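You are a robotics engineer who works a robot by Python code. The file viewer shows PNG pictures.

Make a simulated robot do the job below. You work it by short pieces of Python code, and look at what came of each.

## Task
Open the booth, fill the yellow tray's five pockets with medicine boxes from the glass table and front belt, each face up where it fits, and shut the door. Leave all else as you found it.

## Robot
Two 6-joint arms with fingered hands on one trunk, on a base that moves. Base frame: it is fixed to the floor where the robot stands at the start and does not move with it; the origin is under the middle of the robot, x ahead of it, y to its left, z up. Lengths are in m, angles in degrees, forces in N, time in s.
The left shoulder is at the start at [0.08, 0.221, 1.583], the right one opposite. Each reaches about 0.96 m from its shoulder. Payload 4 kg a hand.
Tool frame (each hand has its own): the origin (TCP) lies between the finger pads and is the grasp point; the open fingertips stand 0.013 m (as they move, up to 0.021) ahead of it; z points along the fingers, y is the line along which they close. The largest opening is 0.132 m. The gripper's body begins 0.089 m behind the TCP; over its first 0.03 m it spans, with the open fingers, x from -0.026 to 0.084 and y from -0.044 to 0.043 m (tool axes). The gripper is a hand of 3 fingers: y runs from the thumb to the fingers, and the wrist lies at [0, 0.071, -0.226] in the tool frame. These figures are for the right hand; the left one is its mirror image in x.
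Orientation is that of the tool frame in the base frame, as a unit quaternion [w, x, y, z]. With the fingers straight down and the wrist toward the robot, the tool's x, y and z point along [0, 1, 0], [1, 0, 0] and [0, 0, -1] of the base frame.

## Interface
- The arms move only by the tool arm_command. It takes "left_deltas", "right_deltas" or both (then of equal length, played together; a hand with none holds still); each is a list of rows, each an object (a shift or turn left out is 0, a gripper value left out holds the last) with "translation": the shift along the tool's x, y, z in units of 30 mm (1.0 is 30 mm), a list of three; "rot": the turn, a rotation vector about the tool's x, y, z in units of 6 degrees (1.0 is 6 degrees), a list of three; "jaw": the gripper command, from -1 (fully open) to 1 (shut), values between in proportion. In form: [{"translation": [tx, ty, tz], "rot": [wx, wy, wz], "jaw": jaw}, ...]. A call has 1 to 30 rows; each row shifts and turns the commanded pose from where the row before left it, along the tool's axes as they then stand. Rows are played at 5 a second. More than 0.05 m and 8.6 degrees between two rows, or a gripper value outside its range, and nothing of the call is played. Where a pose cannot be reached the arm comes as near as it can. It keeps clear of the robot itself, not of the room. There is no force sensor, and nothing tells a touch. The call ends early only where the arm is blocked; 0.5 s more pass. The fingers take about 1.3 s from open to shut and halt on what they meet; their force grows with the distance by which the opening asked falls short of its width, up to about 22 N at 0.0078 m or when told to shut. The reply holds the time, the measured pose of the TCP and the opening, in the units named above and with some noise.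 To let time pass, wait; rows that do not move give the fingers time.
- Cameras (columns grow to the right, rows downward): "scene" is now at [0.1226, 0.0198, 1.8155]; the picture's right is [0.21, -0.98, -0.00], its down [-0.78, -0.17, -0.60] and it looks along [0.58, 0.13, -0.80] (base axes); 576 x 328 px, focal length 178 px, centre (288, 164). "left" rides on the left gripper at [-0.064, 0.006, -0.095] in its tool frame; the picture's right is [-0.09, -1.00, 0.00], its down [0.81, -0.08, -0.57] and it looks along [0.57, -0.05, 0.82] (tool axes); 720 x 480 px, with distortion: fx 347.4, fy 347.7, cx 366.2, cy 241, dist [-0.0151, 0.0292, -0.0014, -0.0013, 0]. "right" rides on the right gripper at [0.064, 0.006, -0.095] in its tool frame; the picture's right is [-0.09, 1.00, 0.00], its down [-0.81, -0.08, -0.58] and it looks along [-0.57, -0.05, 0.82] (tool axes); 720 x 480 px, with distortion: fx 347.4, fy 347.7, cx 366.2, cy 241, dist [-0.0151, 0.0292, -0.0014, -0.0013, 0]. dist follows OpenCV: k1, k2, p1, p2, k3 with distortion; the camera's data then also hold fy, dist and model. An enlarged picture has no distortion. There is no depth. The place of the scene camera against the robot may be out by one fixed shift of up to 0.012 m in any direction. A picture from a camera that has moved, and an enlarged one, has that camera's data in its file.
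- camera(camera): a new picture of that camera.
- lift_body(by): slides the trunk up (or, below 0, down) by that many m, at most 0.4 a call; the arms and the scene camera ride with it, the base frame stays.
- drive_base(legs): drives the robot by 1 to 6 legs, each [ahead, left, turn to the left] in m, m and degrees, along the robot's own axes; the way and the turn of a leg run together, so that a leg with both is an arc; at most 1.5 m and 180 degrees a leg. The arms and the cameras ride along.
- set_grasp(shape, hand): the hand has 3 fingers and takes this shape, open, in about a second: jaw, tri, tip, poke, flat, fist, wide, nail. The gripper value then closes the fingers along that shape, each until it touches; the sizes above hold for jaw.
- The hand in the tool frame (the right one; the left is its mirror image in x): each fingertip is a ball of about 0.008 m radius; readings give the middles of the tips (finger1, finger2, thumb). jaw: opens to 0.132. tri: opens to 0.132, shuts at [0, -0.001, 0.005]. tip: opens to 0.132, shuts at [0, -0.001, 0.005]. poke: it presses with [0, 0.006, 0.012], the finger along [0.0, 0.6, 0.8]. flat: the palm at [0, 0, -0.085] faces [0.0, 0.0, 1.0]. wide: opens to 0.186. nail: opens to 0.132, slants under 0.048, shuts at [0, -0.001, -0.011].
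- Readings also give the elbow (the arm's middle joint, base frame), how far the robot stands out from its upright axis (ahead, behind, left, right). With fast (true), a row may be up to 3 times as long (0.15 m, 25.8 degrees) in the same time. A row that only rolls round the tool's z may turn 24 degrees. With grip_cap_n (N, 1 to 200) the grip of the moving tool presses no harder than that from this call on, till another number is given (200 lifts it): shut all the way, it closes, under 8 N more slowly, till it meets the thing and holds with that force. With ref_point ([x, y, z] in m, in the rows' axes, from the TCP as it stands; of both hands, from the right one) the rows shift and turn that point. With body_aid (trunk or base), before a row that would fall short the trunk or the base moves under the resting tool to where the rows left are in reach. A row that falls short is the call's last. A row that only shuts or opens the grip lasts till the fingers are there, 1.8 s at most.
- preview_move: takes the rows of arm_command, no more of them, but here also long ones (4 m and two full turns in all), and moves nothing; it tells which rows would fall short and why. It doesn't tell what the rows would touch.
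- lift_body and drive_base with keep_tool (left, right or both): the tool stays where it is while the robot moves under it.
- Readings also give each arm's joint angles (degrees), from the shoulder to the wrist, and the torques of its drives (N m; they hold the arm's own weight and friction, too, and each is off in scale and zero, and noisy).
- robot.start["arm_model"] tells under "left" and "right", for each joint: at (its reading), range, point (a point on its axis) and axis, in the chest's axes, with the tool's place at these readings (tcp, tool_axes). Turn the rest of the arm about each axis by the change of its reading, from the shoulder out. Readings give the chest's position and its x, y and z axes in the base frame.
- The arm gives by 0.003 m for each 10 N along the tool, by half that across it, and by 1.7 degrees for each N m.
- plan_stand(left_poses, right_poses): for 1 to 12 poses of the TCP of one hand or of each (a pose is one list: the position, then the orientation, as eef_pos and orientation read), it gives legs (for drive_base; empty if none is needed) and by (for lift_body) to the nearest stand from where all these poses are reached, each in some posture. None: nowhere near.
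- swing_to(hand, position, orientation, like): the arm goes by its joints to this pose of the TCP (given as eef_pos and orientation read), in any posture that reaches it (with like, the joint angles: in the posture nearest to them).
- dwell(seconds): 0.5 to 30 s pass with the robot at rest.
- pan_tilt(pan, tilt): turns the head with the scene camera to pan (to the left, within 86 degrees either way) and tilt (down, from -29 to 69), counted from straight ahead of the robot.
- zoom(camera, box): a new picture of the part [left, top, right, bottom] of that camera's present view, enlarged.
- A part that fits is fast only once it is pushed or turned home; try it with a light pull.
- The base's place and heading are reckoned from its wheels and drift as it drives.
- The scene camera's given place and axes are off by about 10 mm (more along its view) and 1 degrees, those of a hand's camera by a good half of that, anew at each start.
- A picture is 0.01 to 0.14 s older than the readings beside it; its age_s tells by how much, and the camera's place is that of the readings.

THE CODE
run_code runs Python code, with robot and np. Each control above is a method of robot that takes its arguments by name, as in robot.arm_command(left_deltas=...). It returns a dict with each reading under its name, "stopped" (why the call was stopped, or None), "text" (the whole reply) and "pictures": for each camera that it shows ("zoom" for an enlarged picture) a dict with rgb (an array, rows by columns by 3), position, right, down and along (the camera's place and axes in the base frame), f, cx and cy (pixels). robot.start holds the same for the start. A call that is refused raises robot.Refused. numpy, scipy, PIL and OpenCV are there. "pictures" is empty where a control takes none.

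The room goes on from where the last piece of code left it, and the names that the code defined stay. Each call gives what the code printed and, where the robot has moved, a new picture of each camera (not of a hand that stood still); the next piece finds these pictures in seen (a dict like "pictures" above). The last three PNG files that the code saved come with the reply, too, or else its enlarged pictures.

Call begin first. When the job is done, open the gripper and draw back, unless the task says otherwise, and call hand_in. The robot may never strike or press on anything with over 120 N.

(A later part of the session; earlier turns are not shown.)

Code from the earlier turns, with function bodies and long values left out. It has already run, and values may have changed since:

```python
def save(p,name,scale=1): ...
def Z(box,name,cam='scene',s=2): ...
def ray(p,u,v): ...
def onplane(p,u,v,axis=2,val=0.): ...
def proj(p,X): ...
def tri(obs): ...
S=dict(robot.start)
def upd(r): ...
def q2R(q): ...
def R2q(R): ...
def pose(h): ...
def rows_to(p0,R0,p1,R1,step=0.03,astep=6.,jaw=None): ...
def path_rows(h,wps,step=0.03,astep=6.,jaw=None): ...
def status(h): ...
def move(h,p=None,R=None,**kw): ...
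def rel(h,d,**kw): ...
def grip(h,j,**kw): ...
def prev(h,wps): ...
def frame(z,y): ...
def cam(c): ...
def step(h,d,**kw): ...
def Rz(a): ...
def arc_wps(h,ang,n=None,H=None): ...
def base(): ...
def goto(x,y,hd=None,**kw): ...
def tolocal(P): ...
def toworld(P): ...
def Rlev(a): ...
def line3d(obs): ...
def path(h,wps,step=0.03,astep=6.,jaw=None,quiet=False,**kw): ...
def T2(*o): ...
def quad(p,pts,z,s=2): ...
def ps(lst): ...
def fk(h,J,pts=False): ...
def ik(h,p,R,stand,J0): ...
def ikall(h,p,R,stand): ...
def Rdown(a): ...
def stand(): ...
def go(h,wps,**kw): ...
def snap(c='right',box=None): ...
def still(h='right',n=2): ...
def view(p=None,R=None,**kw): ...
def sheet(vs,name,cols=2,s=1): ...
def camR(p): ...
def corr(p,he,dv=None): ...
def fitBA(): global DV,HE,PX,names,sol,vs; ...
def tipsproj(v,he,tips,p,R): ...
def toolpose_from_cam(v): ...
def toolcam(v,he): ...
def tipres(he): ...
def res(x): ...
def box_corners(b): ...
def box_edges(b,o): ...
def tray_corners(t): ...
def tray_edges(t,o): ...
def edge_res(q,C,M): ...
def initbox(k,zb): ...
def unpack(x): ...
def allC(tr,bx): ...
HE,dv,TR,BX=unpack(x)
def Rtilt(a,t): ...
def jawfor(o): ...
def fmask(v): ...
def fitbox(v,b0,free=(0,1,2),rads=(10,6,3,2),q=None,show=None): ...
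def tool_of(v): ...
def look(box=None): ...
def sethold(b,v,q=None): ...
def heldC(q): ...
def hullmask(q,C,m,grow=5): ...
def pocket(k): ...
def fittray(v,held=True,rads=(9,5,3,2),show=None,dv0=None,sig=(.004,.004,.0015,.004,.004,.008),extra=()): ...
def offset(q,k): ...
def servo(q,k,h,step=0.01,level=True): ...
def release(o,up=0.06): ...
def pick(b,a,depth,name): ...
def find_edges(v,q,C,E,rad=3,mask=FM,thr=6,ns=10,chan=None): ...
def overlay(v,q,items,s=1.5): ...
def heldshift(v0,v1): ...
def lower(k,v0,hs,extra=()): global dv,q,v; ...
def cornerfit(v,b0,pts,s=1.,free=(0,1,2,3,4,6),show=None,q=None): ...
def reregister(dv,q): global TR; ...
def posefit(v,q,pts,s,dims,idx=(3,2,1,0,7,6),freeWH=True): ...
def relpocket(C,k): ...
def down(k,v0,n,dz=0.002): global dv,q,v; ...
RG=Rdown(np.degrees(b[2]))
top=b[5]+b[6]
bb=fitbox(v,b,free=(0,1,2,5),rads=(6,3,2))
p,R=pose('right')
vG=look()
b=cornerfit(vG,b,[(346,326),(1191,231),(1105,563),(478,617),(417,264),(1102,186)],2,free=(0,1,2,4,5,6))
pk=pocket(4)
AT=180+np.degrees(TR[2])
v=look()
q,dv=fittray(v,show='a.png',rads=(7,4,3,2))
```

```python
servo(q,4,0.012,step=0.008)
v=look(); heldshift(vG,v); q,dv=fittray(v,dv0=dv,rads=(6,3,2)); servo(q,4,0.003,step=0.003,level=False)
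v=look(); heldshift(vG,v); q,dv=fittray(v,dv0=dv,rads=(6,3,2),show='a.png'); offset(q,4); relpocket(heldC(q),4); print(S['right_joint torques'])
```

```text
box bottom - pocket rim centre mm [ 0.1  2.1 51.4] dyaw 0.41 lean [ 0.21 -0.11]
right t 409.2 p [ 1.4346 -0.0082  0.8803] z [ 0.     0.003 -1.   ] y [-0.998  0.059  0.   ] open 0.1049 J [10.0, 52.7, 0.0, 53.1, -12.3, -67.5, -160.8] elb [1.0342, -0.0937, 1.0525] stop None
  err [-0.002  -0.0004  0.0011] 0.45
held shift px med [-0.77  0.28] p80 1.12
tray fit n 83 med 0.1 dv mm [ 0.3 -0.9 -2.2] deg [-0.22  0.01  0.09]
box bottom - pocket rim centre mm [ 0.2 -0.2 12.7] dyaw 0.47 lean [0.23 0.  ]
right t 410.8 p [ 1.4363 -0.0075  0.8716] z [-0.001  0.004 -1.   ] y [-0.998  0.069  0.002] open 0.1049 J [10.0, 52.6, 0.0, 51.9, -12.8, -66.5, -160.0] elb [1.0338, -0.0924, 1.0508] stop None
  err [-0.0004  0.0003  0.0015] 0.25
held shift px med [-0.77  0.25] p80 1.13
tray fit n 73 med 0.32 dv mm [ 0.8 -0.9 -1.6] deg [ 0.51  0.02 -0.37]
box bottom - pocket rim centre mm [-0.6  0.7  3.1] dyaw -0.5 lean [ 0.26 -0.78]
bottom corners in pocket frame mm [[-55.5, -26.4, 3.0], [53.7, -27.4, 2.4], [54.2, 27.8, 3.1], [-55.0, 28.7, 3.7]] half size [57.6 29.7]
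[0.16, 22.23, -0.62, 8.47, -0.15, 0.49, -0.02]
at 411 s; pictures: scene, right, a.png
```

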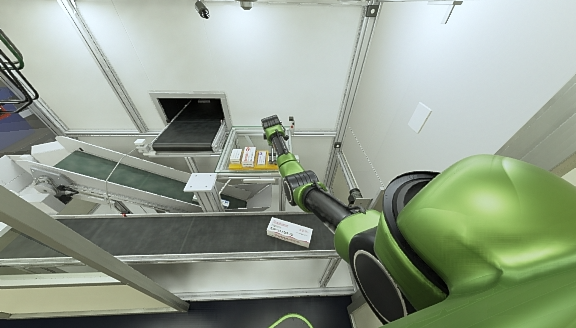

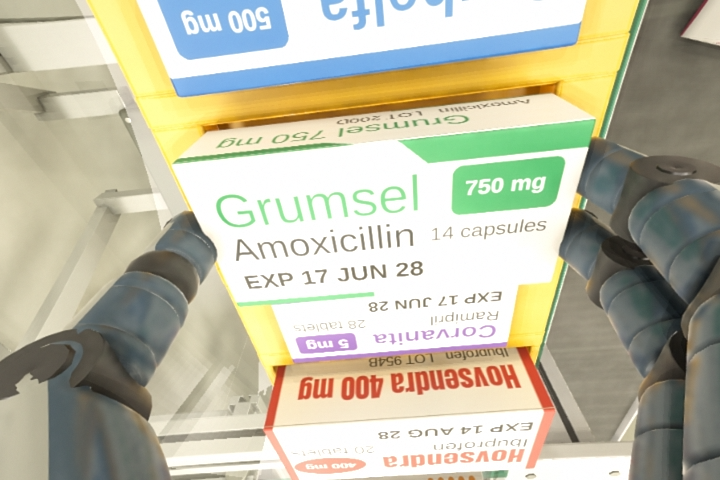

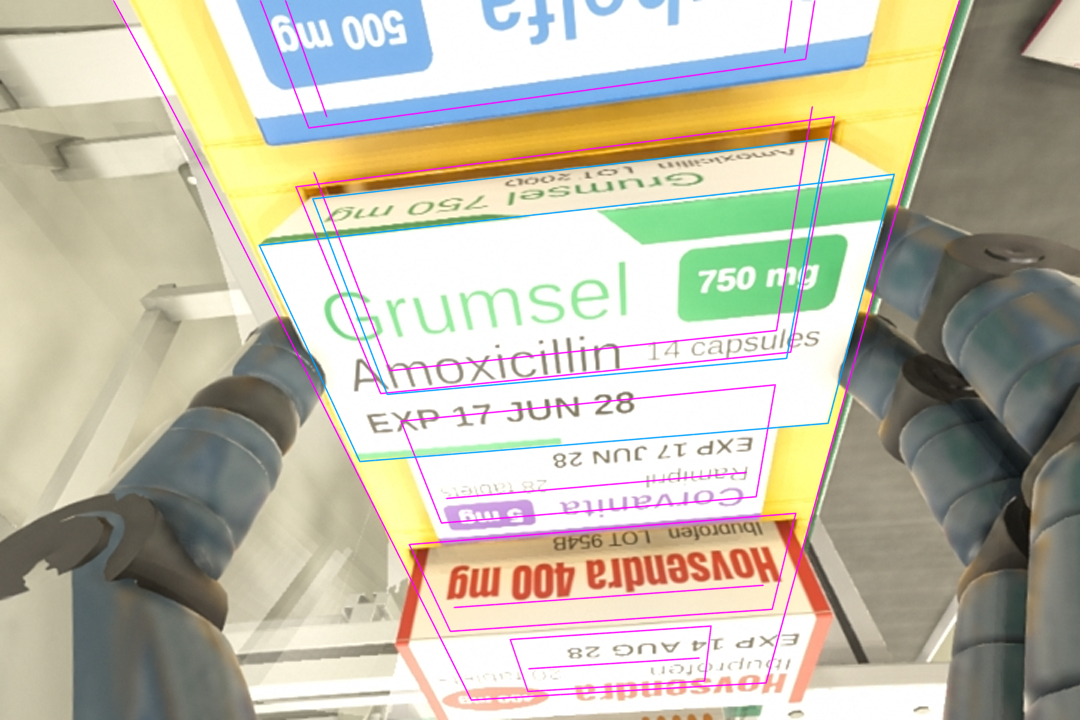

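```python
z=snap('right',[185,60,585,180]); save(z,'a.png',2); print(z['f'],z['cx'],z['cy'])
```

```text
624.3 325.4 433.9
at 411 s; pictures: a.png
```

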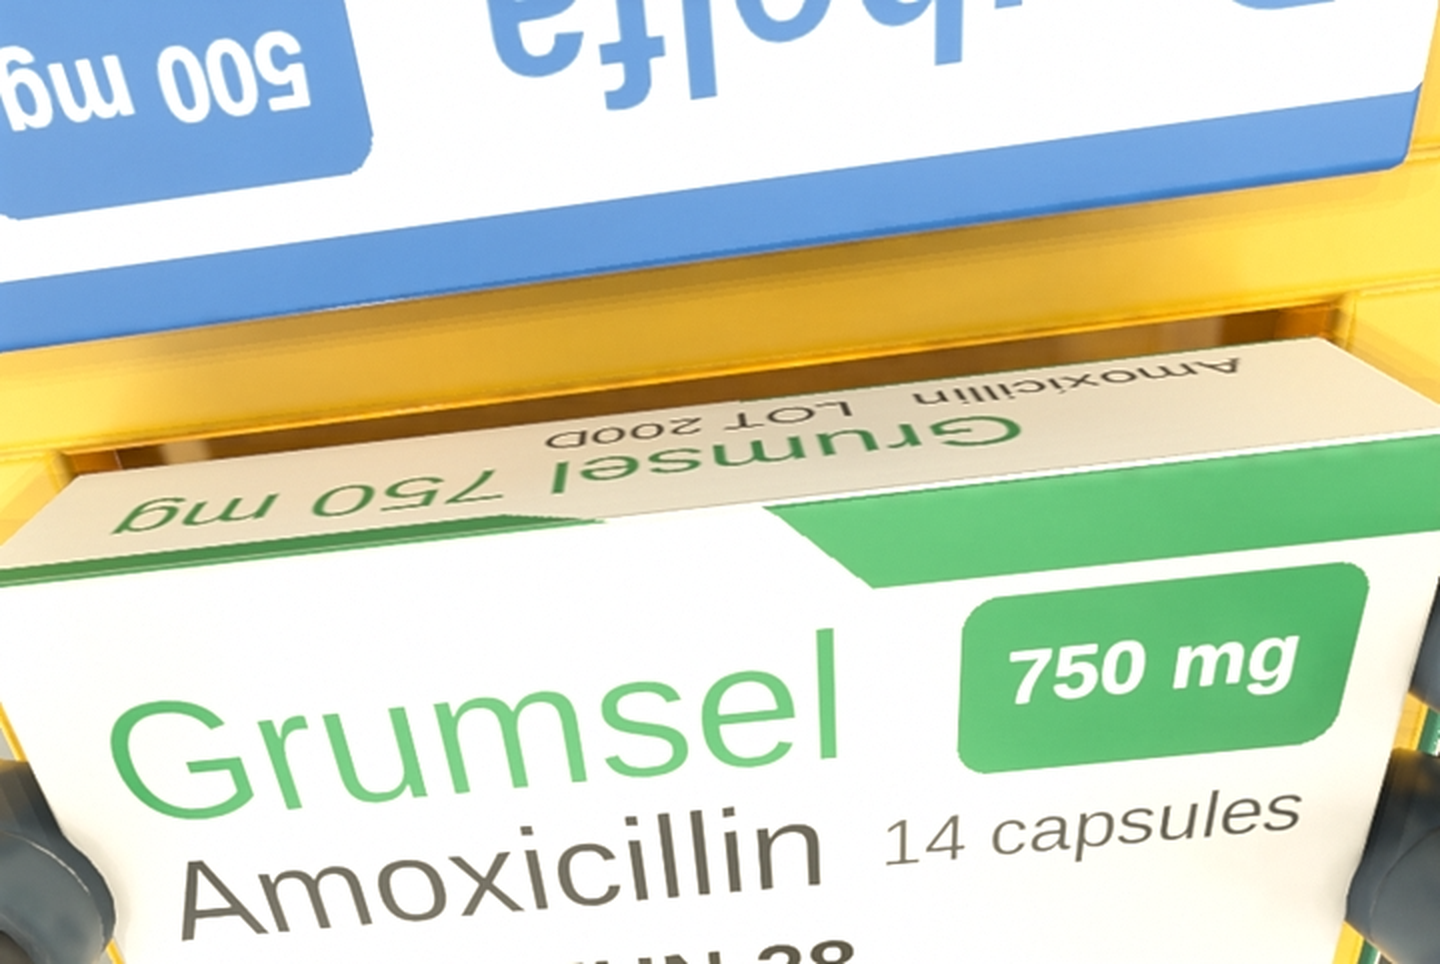

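```python
qz=corr(z,HE); pz,Rzt=tool_of(z)
rim=[ray(qz,u/2-.25,w/2-.25) for u,w in ((55,453),(1340,301))]
# rim plane from the known pocket length
def pts(zz): return [o+d*(zz-o[2])/d[2] for o,d in rim]
from scipy.optimize import brentq
zr=brentq(lambda zz: np.linalg.norm(pts(zz)[0]-pts(zz)[1])-0.1148,0.8,0.9); rp=pts(zr)
bx=[ray(qz,u/2-.25,w/2-.25) for u,w in ((77,477),(1320,337))]
def ptsb(zz): return [o+d*(zz-o[2])/d[2] for o,d in bx]
zb=brentq(lambda zz: np.linalg.norm(ptsb(zz)[0]-ptsb(zz)[1])-0.1090,0.8,0.9); bp=ptsb(zb)
print(zr,zb,[(1000*(b_-r_)).round(1) for b_,r_ in zip(bp,rp)])
ang=lambda P: np.degrees(np.arctan2(P[0][1]-P[1][1],P[0][0]-P[1][0]))
print(ang(rp),ang(bp))
```

```text
0.8455111437463735 0.8491076835952586 [array([-2.9,  1.6,  3.6]), array([3. , 1.6, 3.6])]
-3.6101682342390937 -3.8378852799087153
at 411 s; pictures: none, as the robot has not moved
```

```python
v0=look(); t0=S['right_joint torques'][1]
for i in range(7):
    step('right',[0,0,-0.002]); v=look(); s_=heldshift(v0,v); t=S['right_joint torques']; print(i,tool_of(v)[0],t)
    if s_>1.0 or t[1]<t0-1.5: print('contact'); break
z=snap('right',[160,60,610,330]); save(z,'a.png',2)
```

```text
held shift px med [0. 0.] p80 0.01
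0 [ 1.4363 -0.0086  0.8679] [0.29, 22.25, -0.69, 8.58, -0.15, 0.49, -0.02]
held shift px med [-0. -0.] p80 0.07
1 [ 1.4357 -0.0074  0.8671] [0.3, 22.26, -0.6, 8.63, -0.13, 0.53, -0.03]
held shift px med [-0.   -0.01] p80 0.04
2 [ 1.4367 -0.0088  0.8651] [0.3, 22.27, -0.68, 8.58, -0.15, 0.51, -0.01]
held shift px med [-0. -0.] p80 0.05
3 [ 1.4358 -0.0069  0.8638] [0.24, 22.37, -0.64, 8.61, -0.13, 0.53, -0.01]
held shift px med [ 0. -0.] p80 0.09
4 [ 1.4349 -0.0078  0.8613] [0.25, 22.26, -0.6, 8.57, -0.14, 0.5, -0.03]
held shift px med [-0. -0.] p80 0.01
5 [ 1.4352 -0.0082  0.8606] [0.2, 22.21, -0.63, 8.52, -0.13, 0.51, -0.02]
held shift px med [-0.25  0.17] p80 0.8
6 [ 1.4363 -0.0079  0.8589] [0.17, 20.56, -0.71, 7.63, -0.07, 0.3, -0.05]
contact
at 419 s; pictures: scene, right, a.png
```

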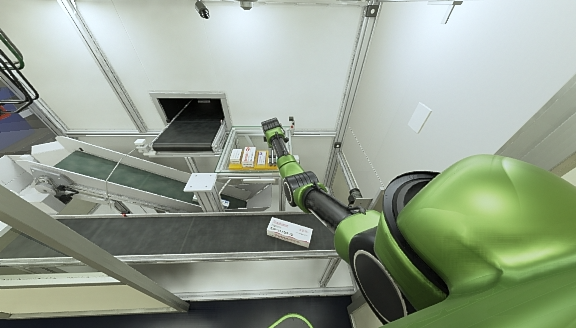

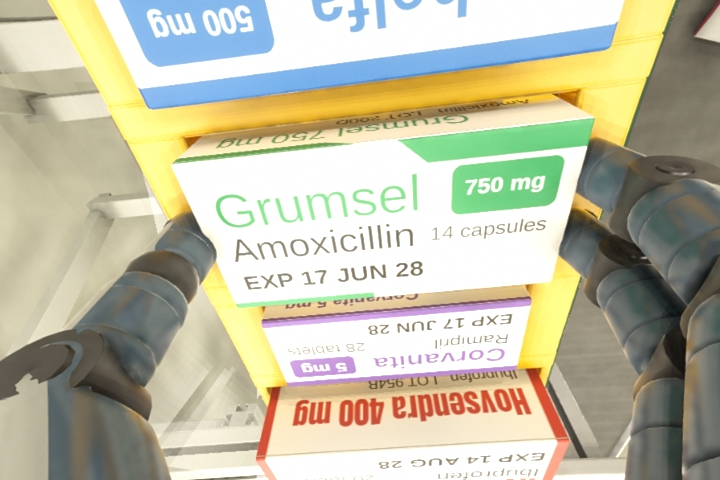

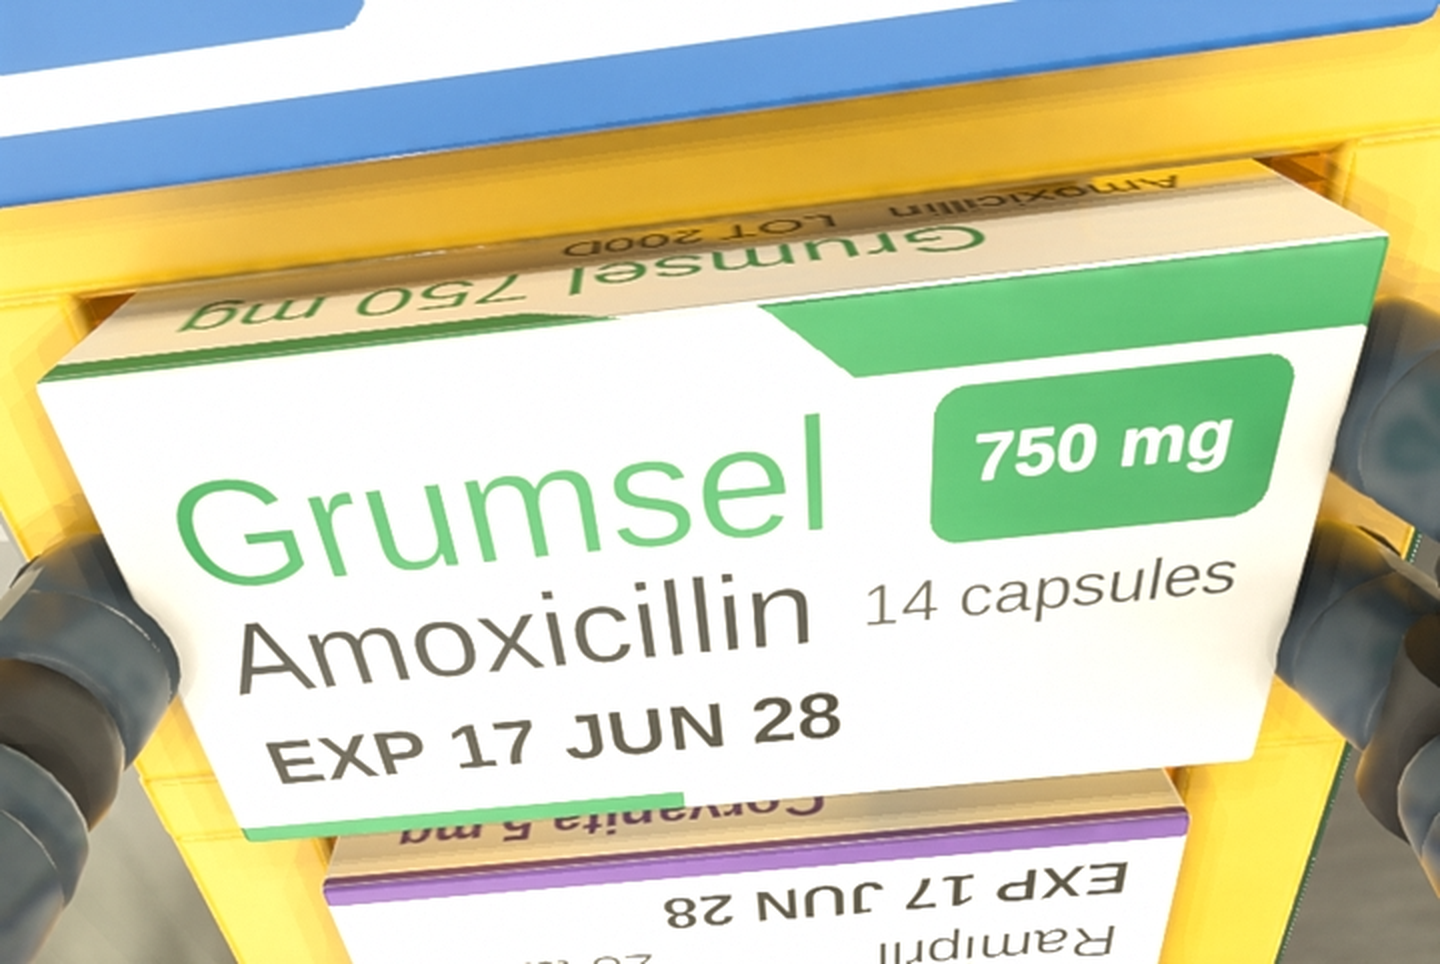

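```python
step('right',[0,0,0.001]); grip('right',jawfor(0.124)); upd(robot.dwell(seconds=0.5))
p,R=pose('right'); path('right',[(p+[0,0,0.075],None)],step=0.012)
go('right',[([1.30,0.04,0.95],Rtilt(115,15))],jaw=-1)
v=look(); z=snap('right',[130,90,610,410]); save(z,'a.png',2); zF=z
go('right',[([1.20,-0.10,0.93],Rtilt(120,15)),([1.08,-0.28,0.85],Rdown(115))])
zs=snap('scene',[220,135,305,180]); save(zs,'b.png',2)
```

```text
right opening 0.1232 None
right t 423.1 p [ 1.4349 -0.0078  0.9321] z [-0.001  0.004 -1.   ] y [-0.998  0.069  0.002] open 0.1235 J [9.9, 55.4, 0.0, 56.7, -12.3, -73.9, -161.7] elb [1.0447, -0.0933, 1.0636] stop None
  err [ 0.     -0.0012 -0.0019] 0.11
right t 425.8 p [1.3009 0.0412 0.9512] z [ 0.237  0.105 -0.966] y [-0.419  0.908 -0.004] open 0.1311 J [-2.5, 39.1, 0.0, 90.4, -44.1, -109.7, -104.8] elb [0.9602, -0.0525, 0.9799] stop None
  err [0.0009 0.0012 0.0012] 0.32
right t 429.7 p [ 1.0812 -0.2816  0.8481] z [ 0.002  0.    -1.   ] y [-0.424  0.906 -0.   ] open 0.1311 J [32.3, 1.8, 0.0, 130.1, -34.0, -104.7, -139.3] elb [0.7694, -0.1844, 0.872] stop None
  err [ 0.0012 -0.0016 -0.0019] 0.13
at 430 s; pictures: scene, right, a.png, b.png
```

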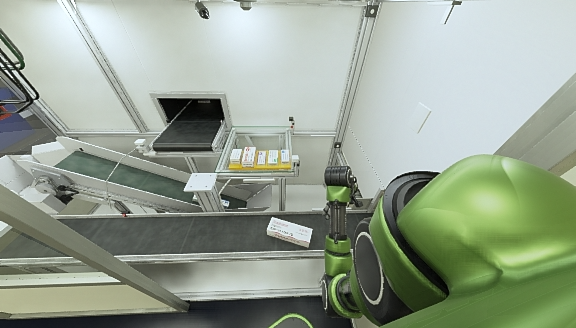

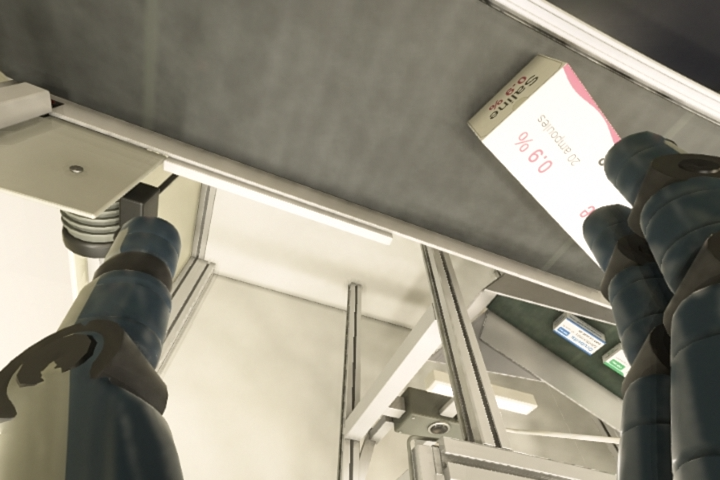

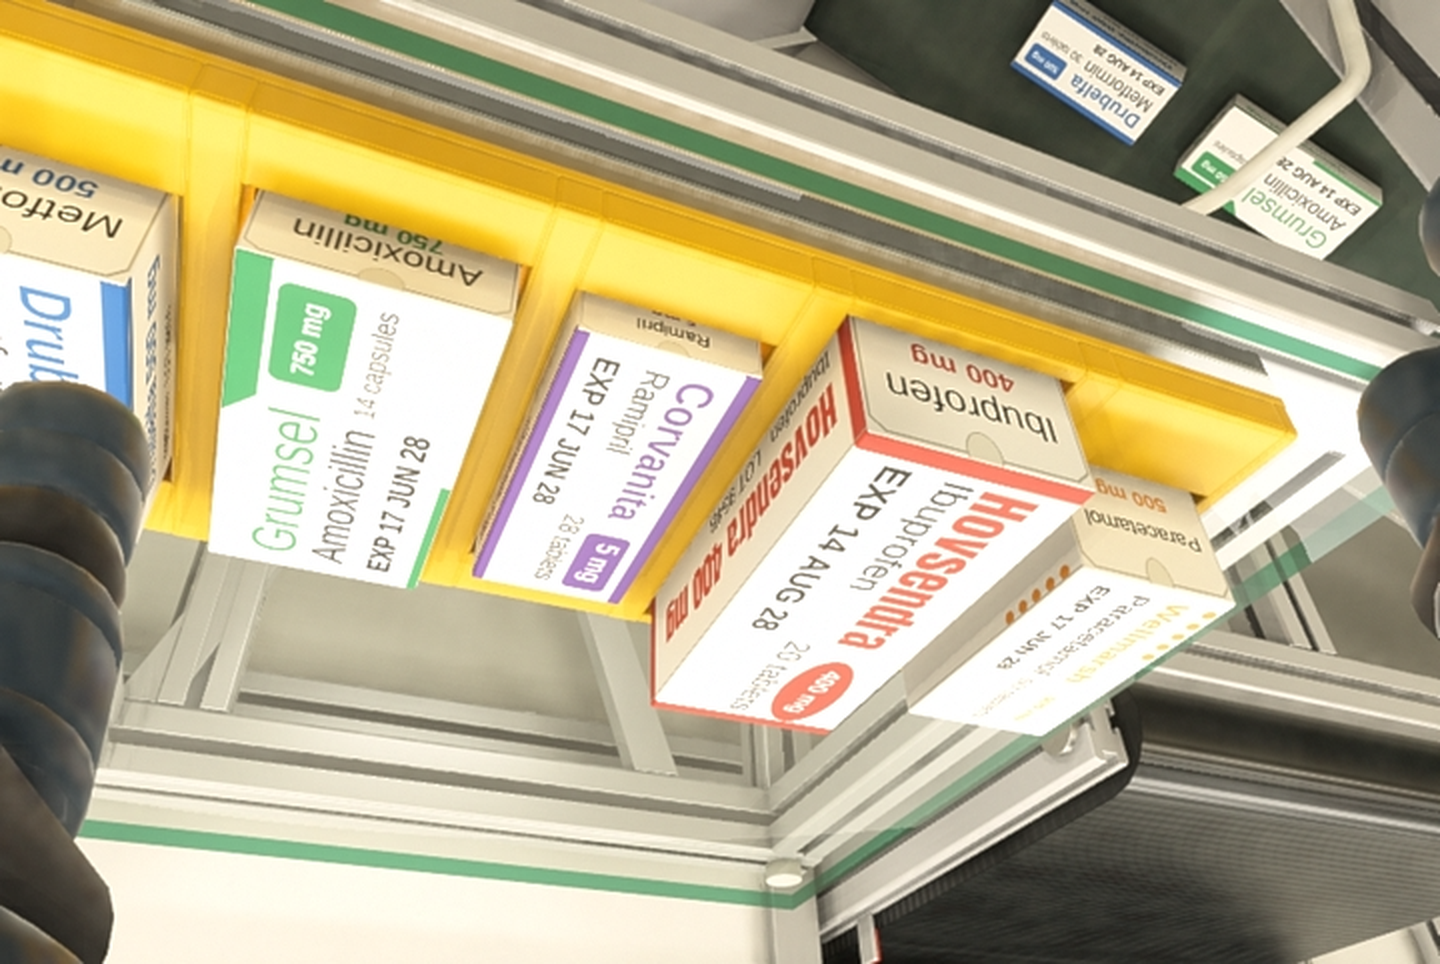

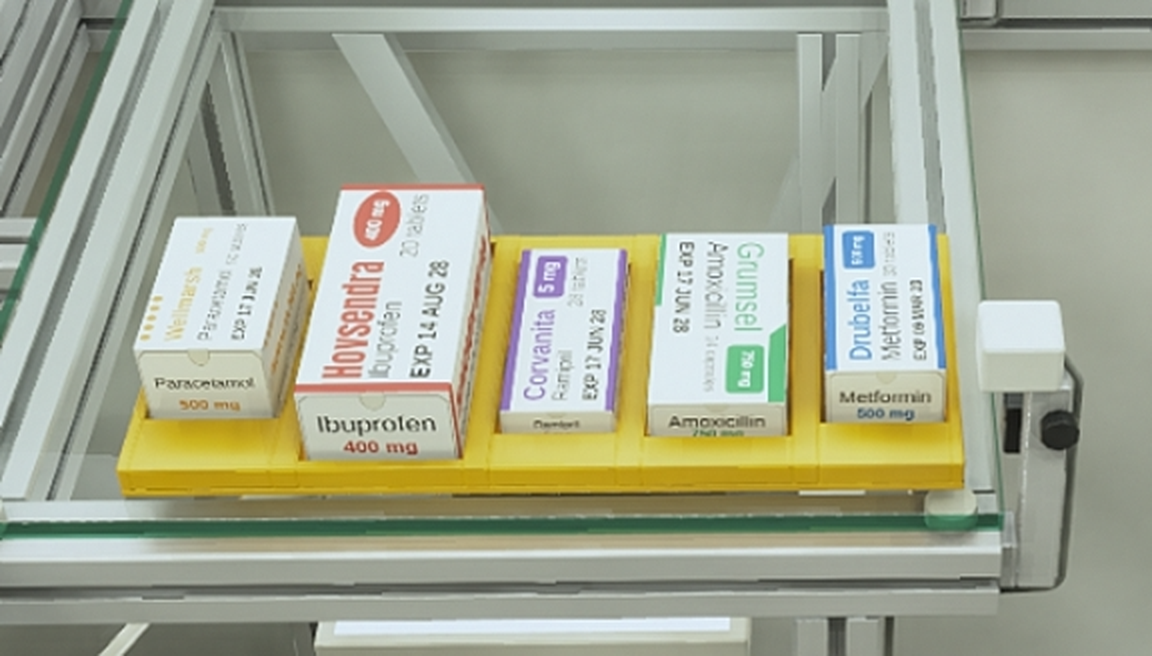

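```python
go('right',[([1.12,-0.10,0.86],Rdown(125))])
goto(0.40,0.10); goto(0.08,0.42)
pl_,Rl_=pose('left'); sh=toworld([0.08,0.221,0])
go('left',[(sh+Rz(-a)@(pl_-sh),Rz(-a)@Rl_) for a in (15,30,45,60,76)],step=0.04,astep=8)
hd=base()[1]
go('right',[(toworld([0.60,-0.24,0.72]),Rlev(hd-10))],jaw=0)
upd(robot.pan_tilt(pan=-10,tilt=40))
```

```text
right t 431.8 p [ 1.1201 -0.0985  0.8608] z [-0.001  0.004 -1.   ] y [-0.574  0.819  0.004] open 0.1311 J [4.4, 9.8, 0.0, 122.6, -42.5, -113.5, -128.5] elb [0.819, -0.1402, 0.8849] stop None
  err [0.0001 0.0015 0.0008] 0.23
base [0.3984, 0.0995, 25.1] None out [0.522, 0.29, 0.671, 0.404]
base [0.0805, 0.4295, 24.2] None out [0.522, 0.29, 0.67, 0.404]
left t 441.2 p [0.3279 0.8441 0.5132] z [ 0.001 -0.006 -1.   ] y [ 0.896  0.445 -0.001] open 0.1319 J [9.0, 6.1, 0.0, 66.4, -4.4, -112.3, -7.1] elb [0.1278, 0.7068, 0.8776] stop None
  err [ 0.0001 -0.0005 -0.0014] 0.24
right t 446.3 p [0.7264 0.4587 0.7202] z [0.969 0.249 0.007] y [-0.007  0.002  1.   ] open 0.0657 J [-4.2, -10.8, 0.0, 93.2, -19.7, -34.3, 25.4] elb [0.2136, 0.2444, 0.8683] stop None
  err [0.0002 0.0022 0.0002] 0.49
at 448 s; pictures: scene, right, left
```

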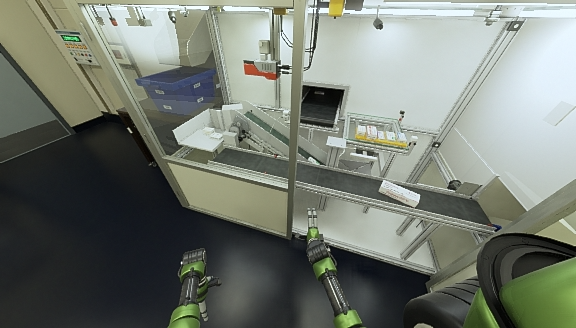

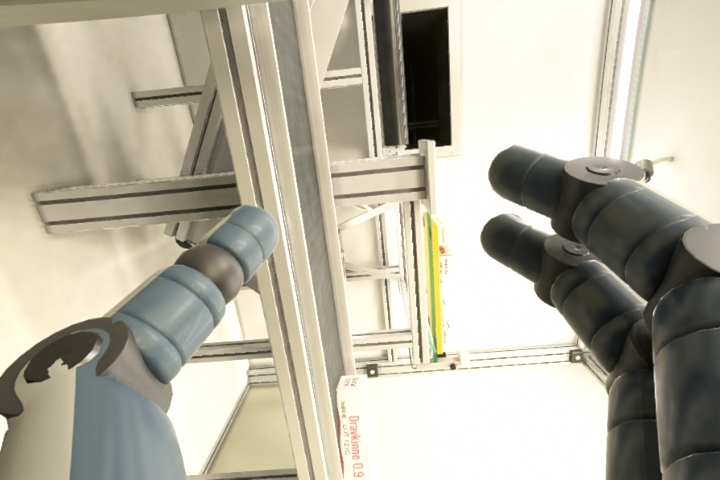

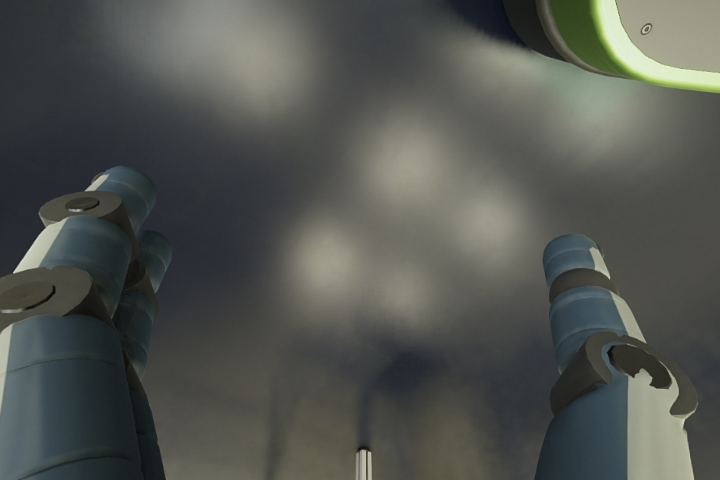

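```python
upd(robot.lift_body(by=-0.07))
goto(0.05,0.40,-78); print(stand())
Rdoor=Rlev(-92)
go('right',[([-0.04,-0.27,0.70],Rdoor)]); h1=look(); save(h1,'a.png',1.5)
go('right',[([-0.04,-0.27,0.58],Rdoor)]); h2=look(); save(h2,'b.png',1.5)
```

```text
base [0.0478, 0.3982, -78.3] None out [0.623, 0.29, 0.328, 0.298]
(0.0477, 0.3958, -78.3, 1.1789)
right t 455.0 p [-0.0376 -0.2691  0.7002] z [-0.031 -1.    -0.   ] y [0. 0. 1.] open 0.0657 J [-9.1, -6.0, 0.0, 97.6, -23.9, -46.4, 31.9] elb [-0.1538, 0.2767, 0.8] stop None
  err [0.0024 0.0009 0.0002] 0.22
right t 457.7 p [-0.041  -0.2688  0.5793] z [-0.033 -0.999 -0.003] y [ 0.001 -0.003  1.   ] open 0.0657 J [-8.8, -1.1, 0.0, 71.4, -38.5, -27.7, 49.8] elb [-0.1431, 0.247, 0.8037] stop None
  err [-0.001   0.0012 -0.0007] 0.23
at 458 s; pictures: scene, right, left, a.png, b.png
```

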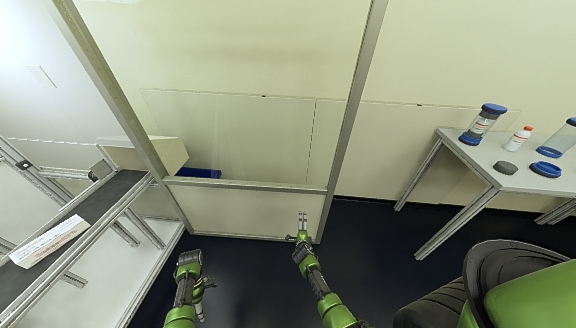

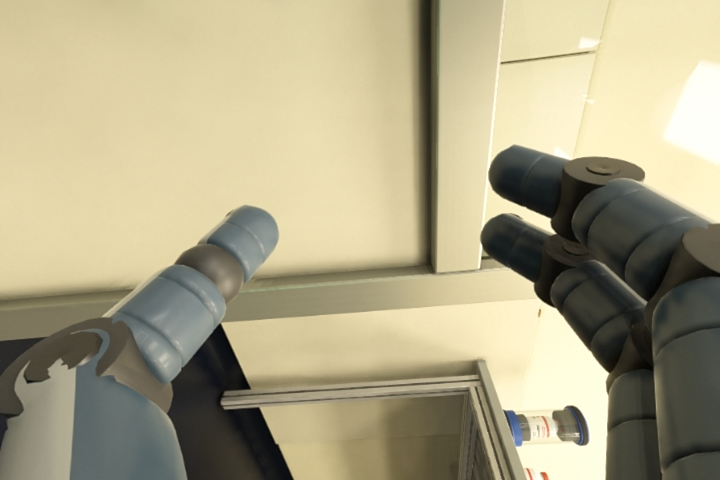

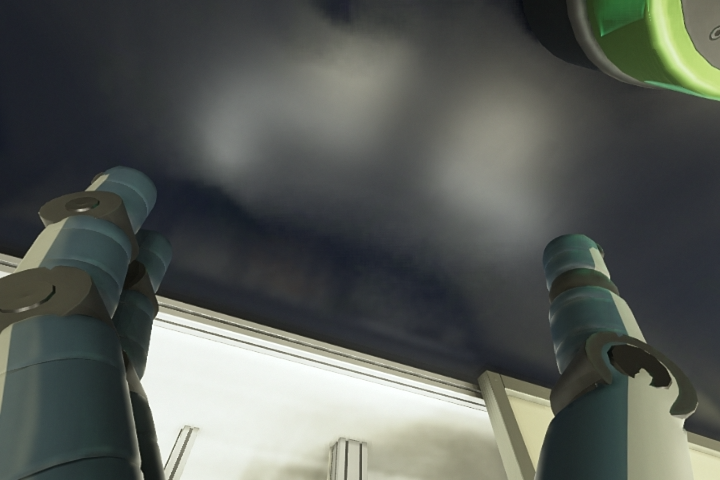

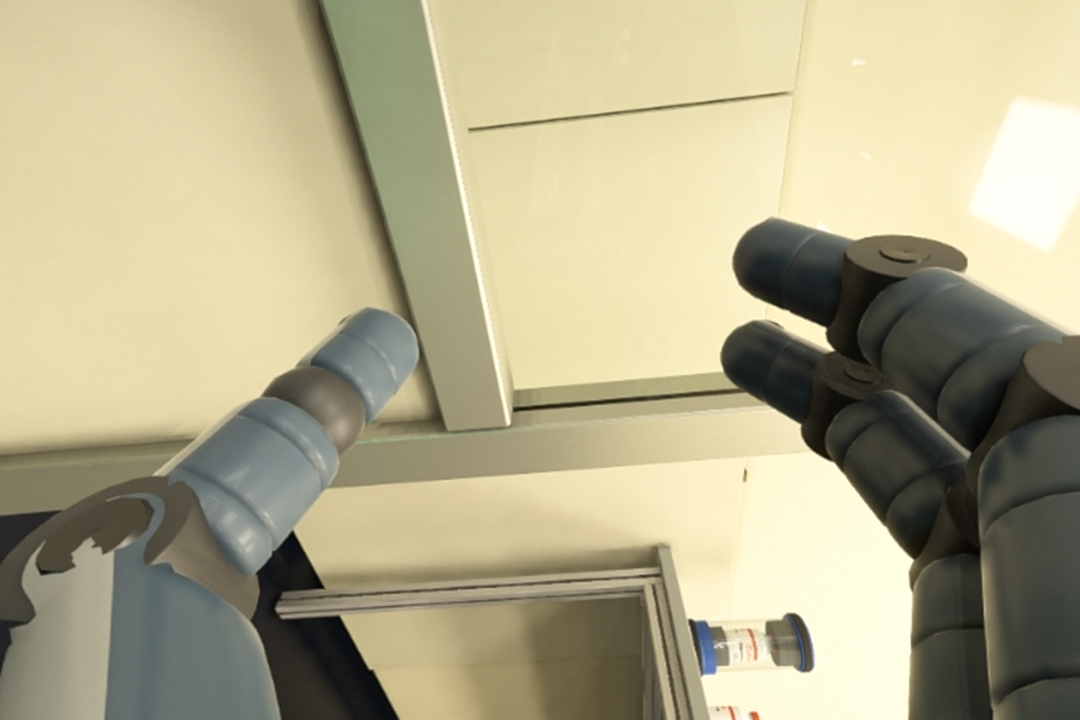

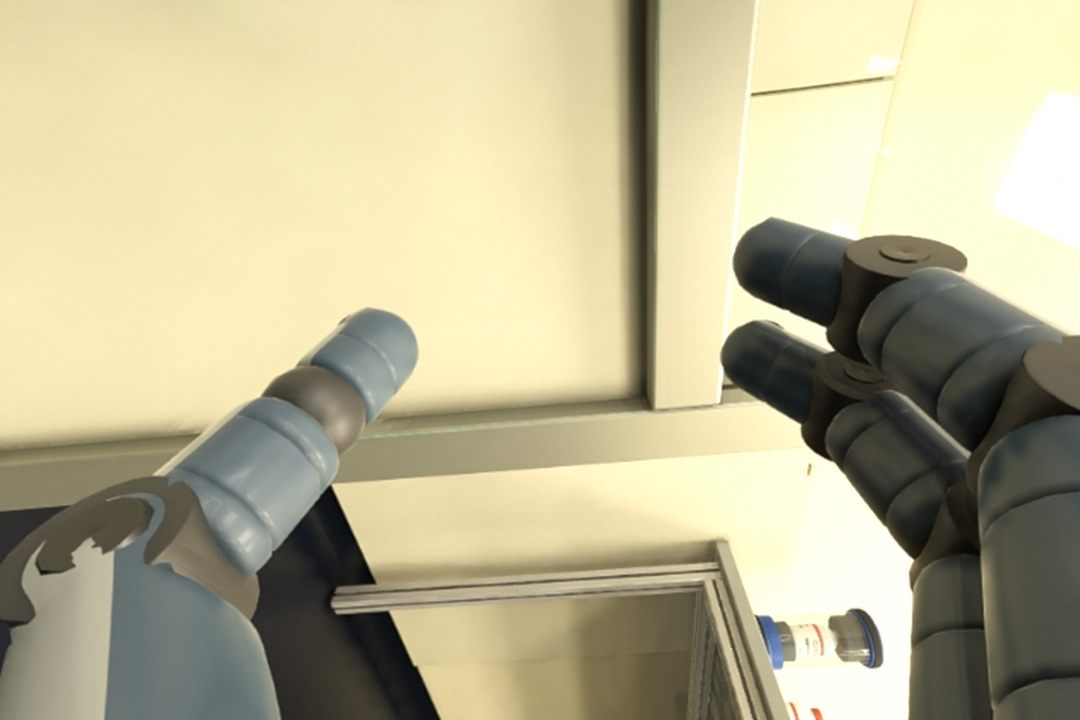

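```python
q1,q2=corr(h1,HE),corr(h2,HE)
Cl,e=T2((q1,446,431,1.5),(q2,654,410,1.5)); Ct,e2=T2((q1,508,426,1.5),(q2,720,404,1.5)); print(Cl,e,Ct,e2)
X,d=line3d([(q1,((446/1.5,431/1.5),(323/1.5,0))),(q2,((654/1.5,410/1.5),(661/1.5,0)))]); print(np.degrees(np.arctan2(d[1],d[0])),d)
s=cam('scene'); 
a,b_=onplane(s,327,190,2,0.66),onplane(s,166,177,2,0.66); print(a,b_,np.degrees(np.arctan2(*(b_-a)[[1,0]])))
hl=cam('left'); a,b_=onplane(hl,480,383,2,0.04),onplane(hl,160,297,2,0.04); print('floor rail',a,b_,np.degrees(np.arctan2(*(a-b_)[[1,0]])))
```

```text
[-0.1857 -0.4007  0.6206] [0.0002 0.0002] [-0.1845 -0.3996  0.6575] [0. 0.]
-2.889873082007858 [ 0.9987 -0.0504  0.006 ]
[-0.1496 -0.4327  0.66  ] [ 0.8365 -0.5132  0.66  ] -4.671706424985058
floor rail [0.9811 0.5642 0.04  ] [ 0.9307 -0.1804  0.04  ] 86.13178367563226
at 458 s; pictures: none, as the robot has not moved
```

```python
C=(Cl+Ct)/2; dd=np.array([np.cos(np.radians(-3)),np.sin(np.radians(-3)),0]); nn=np.array([-dd[1],dd[0],0])
H=C+1.04*dd-0.048*nn; H[2]=0; print(H)
c=C+0.07*dd; c[2]=0.639; Rdoor=Rlev(-93)
go('right',[(c+0.05*nn,Rdoor)],step=0.02); look()
path('right',[(c+0.005*nn,Rdoor)],step=0.008); print(S['right_joint torques'])
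for i in range(3):
    step('right',-0.003*nn); print(S['right_eef_pos'],S['right_joint torques'],S['right_fingertips'])
```

```text
[ 0.851  -0.5025  0.    ]
right t 460.0 p [-0.1139 -0.3532  0.6373] z [-0.057 -0.998 -0.006] y [ 0.003 -0.006  1.   ] open 0.0657 J [4.4, 6.0, 0.0, 73.7, -15.3, -31.1, 19.8] elb [-0.1423, 0.202, 0.8086] stop None
  err [-0.0013  0.0007 -0.0017] 0.43
right t 462.2 p [-0.1143 -0.395   0.6381] z [-0.052 -0.999 -0.003] y [ 0.001 -0.003  1.   ] open 0.0657 J [5.1, 13.2, 0.0, 64.5, -15.4, -29.0, 19.7] elb [-0.1382, 0.1535, 0.8195] stop None
  err [ 0.0006  0.0038 -0.0009] 0.18
[0.36, 13.01, -0.79, 8.27, 0.01, 0.75, -0.03]
[-0.1141, -0.4008, 0.6389] [0.44, 13.11, -0.6, 8.19, -0.08, 0.86, -0.01] [[0.0119, 0.0411, 0.0069], [-0.0119, 0.04, 0.0059], [-0.0006, -0.0423, 0.0032]]
[-0.113, -0.4042, 0.6409] [0.4, 13.4, -0.6, 8.05, -0.06, 0.86, 0.01] [[0.0119, 0.0411, 0.0069], [-0.0119, 0.04, 0.0059], [-0.0006, -0.0423, 0.0032]]
[-0.1138, -0.4063, 0.6378] [0.74, 12.96, -0.7, 8.09, -0.02, 0.83, 0.05] [[0.0119, 0.0411, 0.0069], [-0.0119, 0.04, 0.0059], [-0.0006, -0.0423, 0.0032]]
at 464 s; pictures: scene, right
```

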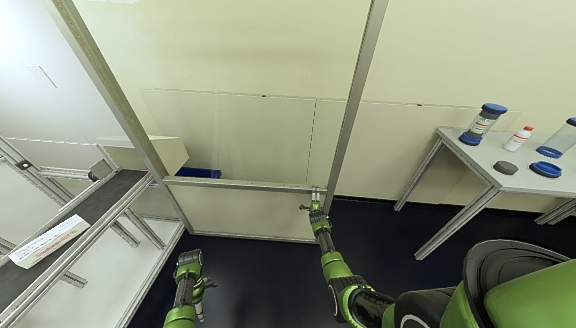

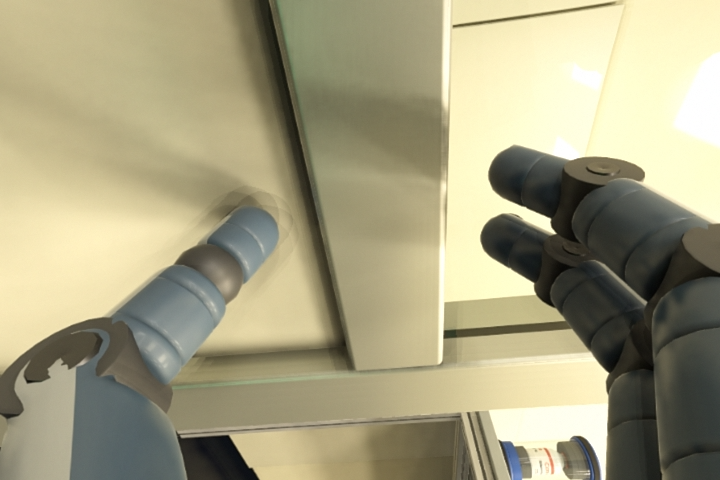

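```python
t0=S['right_joint torques'][1]
for i in range(3):
    step('right',-0.0025*nn); print(S['right_eef_pos'],S['right_joint torques'],S['right_fingertips'])
    if S['right_joint torques'][1]>t0+2: print('touch'); step('right',0.002*nn); break
grip('right',1,grip_cap_n=200); print(S['right_fingertips'],S['right_joint torques'])
w=arc_wps('right',-3,8); path('right',w); print(S['right_joint torques'],S['right_opening'])
```

```text
[-0.1142, -0.4089, 0.638] [0.38, 14.49, -0.73, 8.86, -0.07, 0.94, -0.01] [[0.0116, 0.0411, 0.0057], [-0.0119, 0.04, 0.0059], [-0.0006, -0.0423, 0.0032]]
[-0.1142, -0.4093, 0.6377] [0.5, 17.46, -0.61, 9.27, -0.04, 1.16, -0.13] [[0.0116, 0.0411, 0.0057], [-0.0123, 0.0405, 0.0044], [-0.0006, -0.0423, 0.0032]]
touch
right opening 0.051 None
[[0.0111, 0.033, 0.0044], [-0.0115, 0.0347, 0.005], [0.0, -0.0343, 0.0036]] [0.4, 14.38, -0.7, 9.08, -0.05, 0.92, -0.04]
right t 469.4 p [-0.1078 -0.3602  0.6381] z [-0.105 -0.995 -0.003] y [-0.006 -0.003  1.   ] open 0.0 J [2.3, 7.5, 0.0, 71.9, -22.1, -32.3, 29.2] elb [-0.1408, 0.189, 0.811] stop None
  err [-0.0001 -0.0016  0.    ] 0.42
[0.02, 10.39, -0.61, 8.43, -0.25, 0.85, 0.06] 0.0
at 469 s; pictures: scene, right
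```

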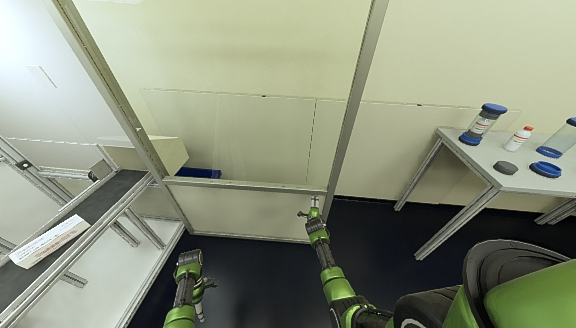

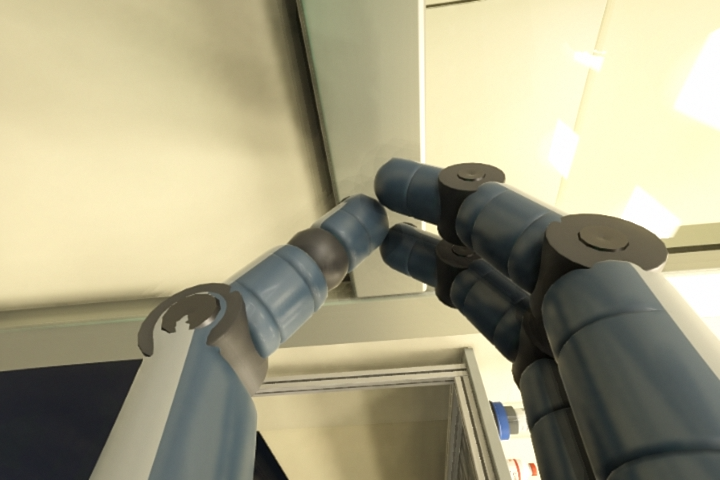

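```python
grip('right',0); look()
path('right',[(c+0.02*nn,Rdoor)],step=0.01,quiet=True); look()
path('right',[(c-0.002*nn,Rdoor)],step=0.005); print(S['right_joint torques'],S['right_fingertips'])
grip('right',1); upd(robot.dwell(seconds=1.0)); print(S['right_opening'],S['right_fingertips'],S['right_joint torques'])
```

```text
right opening 0.0657 None
right t 474.2 p [-0.1168 -0.4041  0.6355] z [-0.055 -0.998 -0.   ] y [-0.001  0.     1.   ] open 0.0659 J [5.6, 14.6, 0.0, 62.0, -15.1, -27.6, 19.5] elb [-0.1411, 0.1441, 0.8262] stop None
  err [-0.0015  0.0017 -0.0035] 0.18
[0.19, 13.81, -0.7, 8.24, -0.08, 0.85, -0.02] [[0.0119, 0.0406, 0.005], [-0.012, 0.0409, 0.0049], [0.0, -0.0415, 0.0036]]
right opening 0.0351 None
0.0362 [[0.0124, 0.028, 0.0051], [-0.0124, 0.0263, 0.0048], [-0.0001, -0.0241, 0.003]] [0.42, 12.84, -0.61, 8.35, -0.05, 0.76, 0.03]
at 477 s; pictures: scene, right
```

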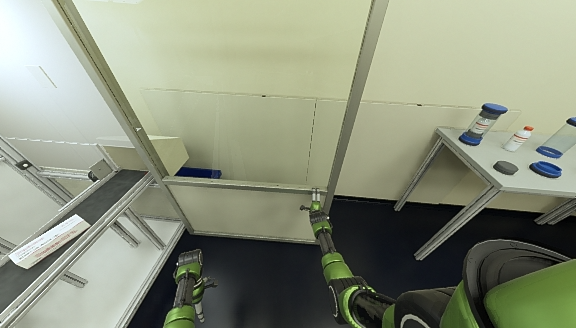

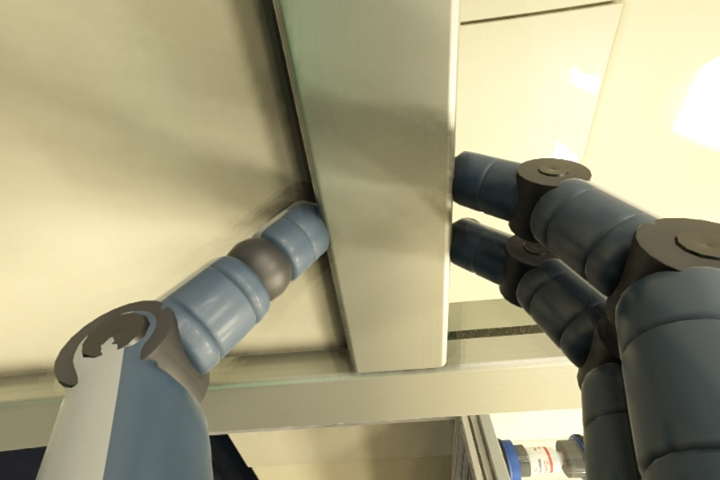

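```python
path('right',arc_wps('right',-3,12)); print(S['right_joint torques'],S['right_fingertips'])
if S['right_opening']>0.03:
    w=arc_wps('right',-10,22); r=prev('right',w[3::4]+[w[-1]])
    if 'every row' in r['text']: path('right',w); print(S['right_joint torques'])
```

```text
right t 479.6 p [-0.1107 -0.355   0.6382] z [-0.102 -0.995  0.001] y [0.    0.001 1.   ] open 0.0362 J [2.5, 6.5, 0.0, 72.7, -21.9, -31.7, 28.7] elb [-0.1434, 0.1962, 0.809] stop None
  err [-0.0007 -0.0002  0.0011] 0.34
[0.94, 10.59, -0.65, 9.17, -0.22, 0.83, 0.04] [[0.0124, 0.028, 0.0051], [-0.0124, 0.0263, 0.0048], [-0.0001, -0.0241, 0.003]]
every row is in reach
right fingertips at the last pose, as now bent (base frame): [[-0.06, -0.197, 0.665], [-0.083, -0.19, 0.665], [-0.071, -0.192, 0.614]]
right t 484.4 p [-0.0711 -0.189   0.6385] z [-0.276 -0.961  0.003] y [-0.001  0.003  1.   ] open 0.0362 J [-18.8, -12.5, 0.0, 92.8, -45.8, -50.8, 66.9] elb [-0.1745, 0.3135, 0.8031] stop None
  err [-0.0006  0.0013  0.0003] 0.22
[-0.35, 5.51, -0.51, 9.41, -1.04, 0.64, -0.03]
at 484 s; pictures: scene, right
```

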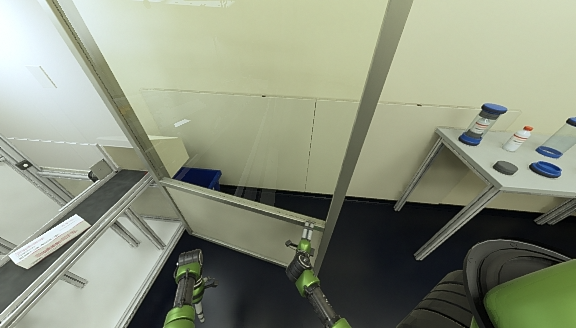

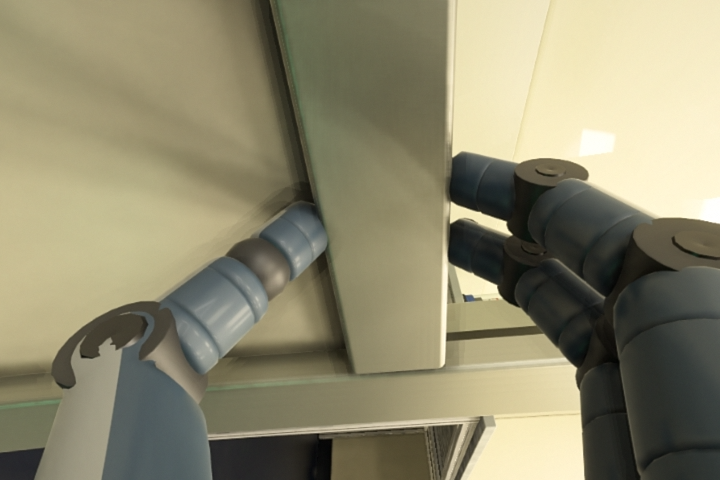

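```python
goto(0.15,0.60,-88,keep_tool='right'); status('right'); print(S['right_joint torques'],tolocal(pose('right')[0]))
if S['right_opening']>0.03:
    w=arc_wps('right',-13,26); r=prev('right',w[3::4]+[w[-1]])
    if 'every row' in r['text']: path('right',w); print(S['right_joint torques'])
```

```text
base [0.1528, 0.6033, -88.3] None out [0.804, 0.29, 0.328, 0.299]
right t 491.2 p [-0.0705 -0.186   0.6376] z [-0.273 -0.962  0.001] y [-0.001  0.002  1.   ] open 0.0362 J [-5.2, 21.0, 0.0, 52.8, -35.3, -30.7, 46.4] elb [-0.0477, 0.3461, 0.845] stop None
[-0.94, 14.61, -0.62, 8.46, -0.36, 0.95, -0.19] [ 0.7823 -0.2466  0.6376]
every row is in reach
right fingertips at the last pose, as now bent (base frame): [[0.033, 0.003, 0.664], [0.012, 0.014, 0.664], [0.024, 0.01, 0.613]]
right t 496.8 p [0.0238 0.0131 0.6377] z [-0.484 -0.875  0.004] y [0.002 0.004 1.   ] open 0.0362 J [-31.6, -0.8, 0.0, 81.1, -50.1, -62.4, 79.3] elb [-0.051, 0.488, 0.807] stop None
  err [-0.0005 -0.0001  0.0001] 0.23
[1.33, 5.74, -0.62, 6.26, -0.38, -0.75, 0.44]
at 497 s; pictures: scene, right, left
```

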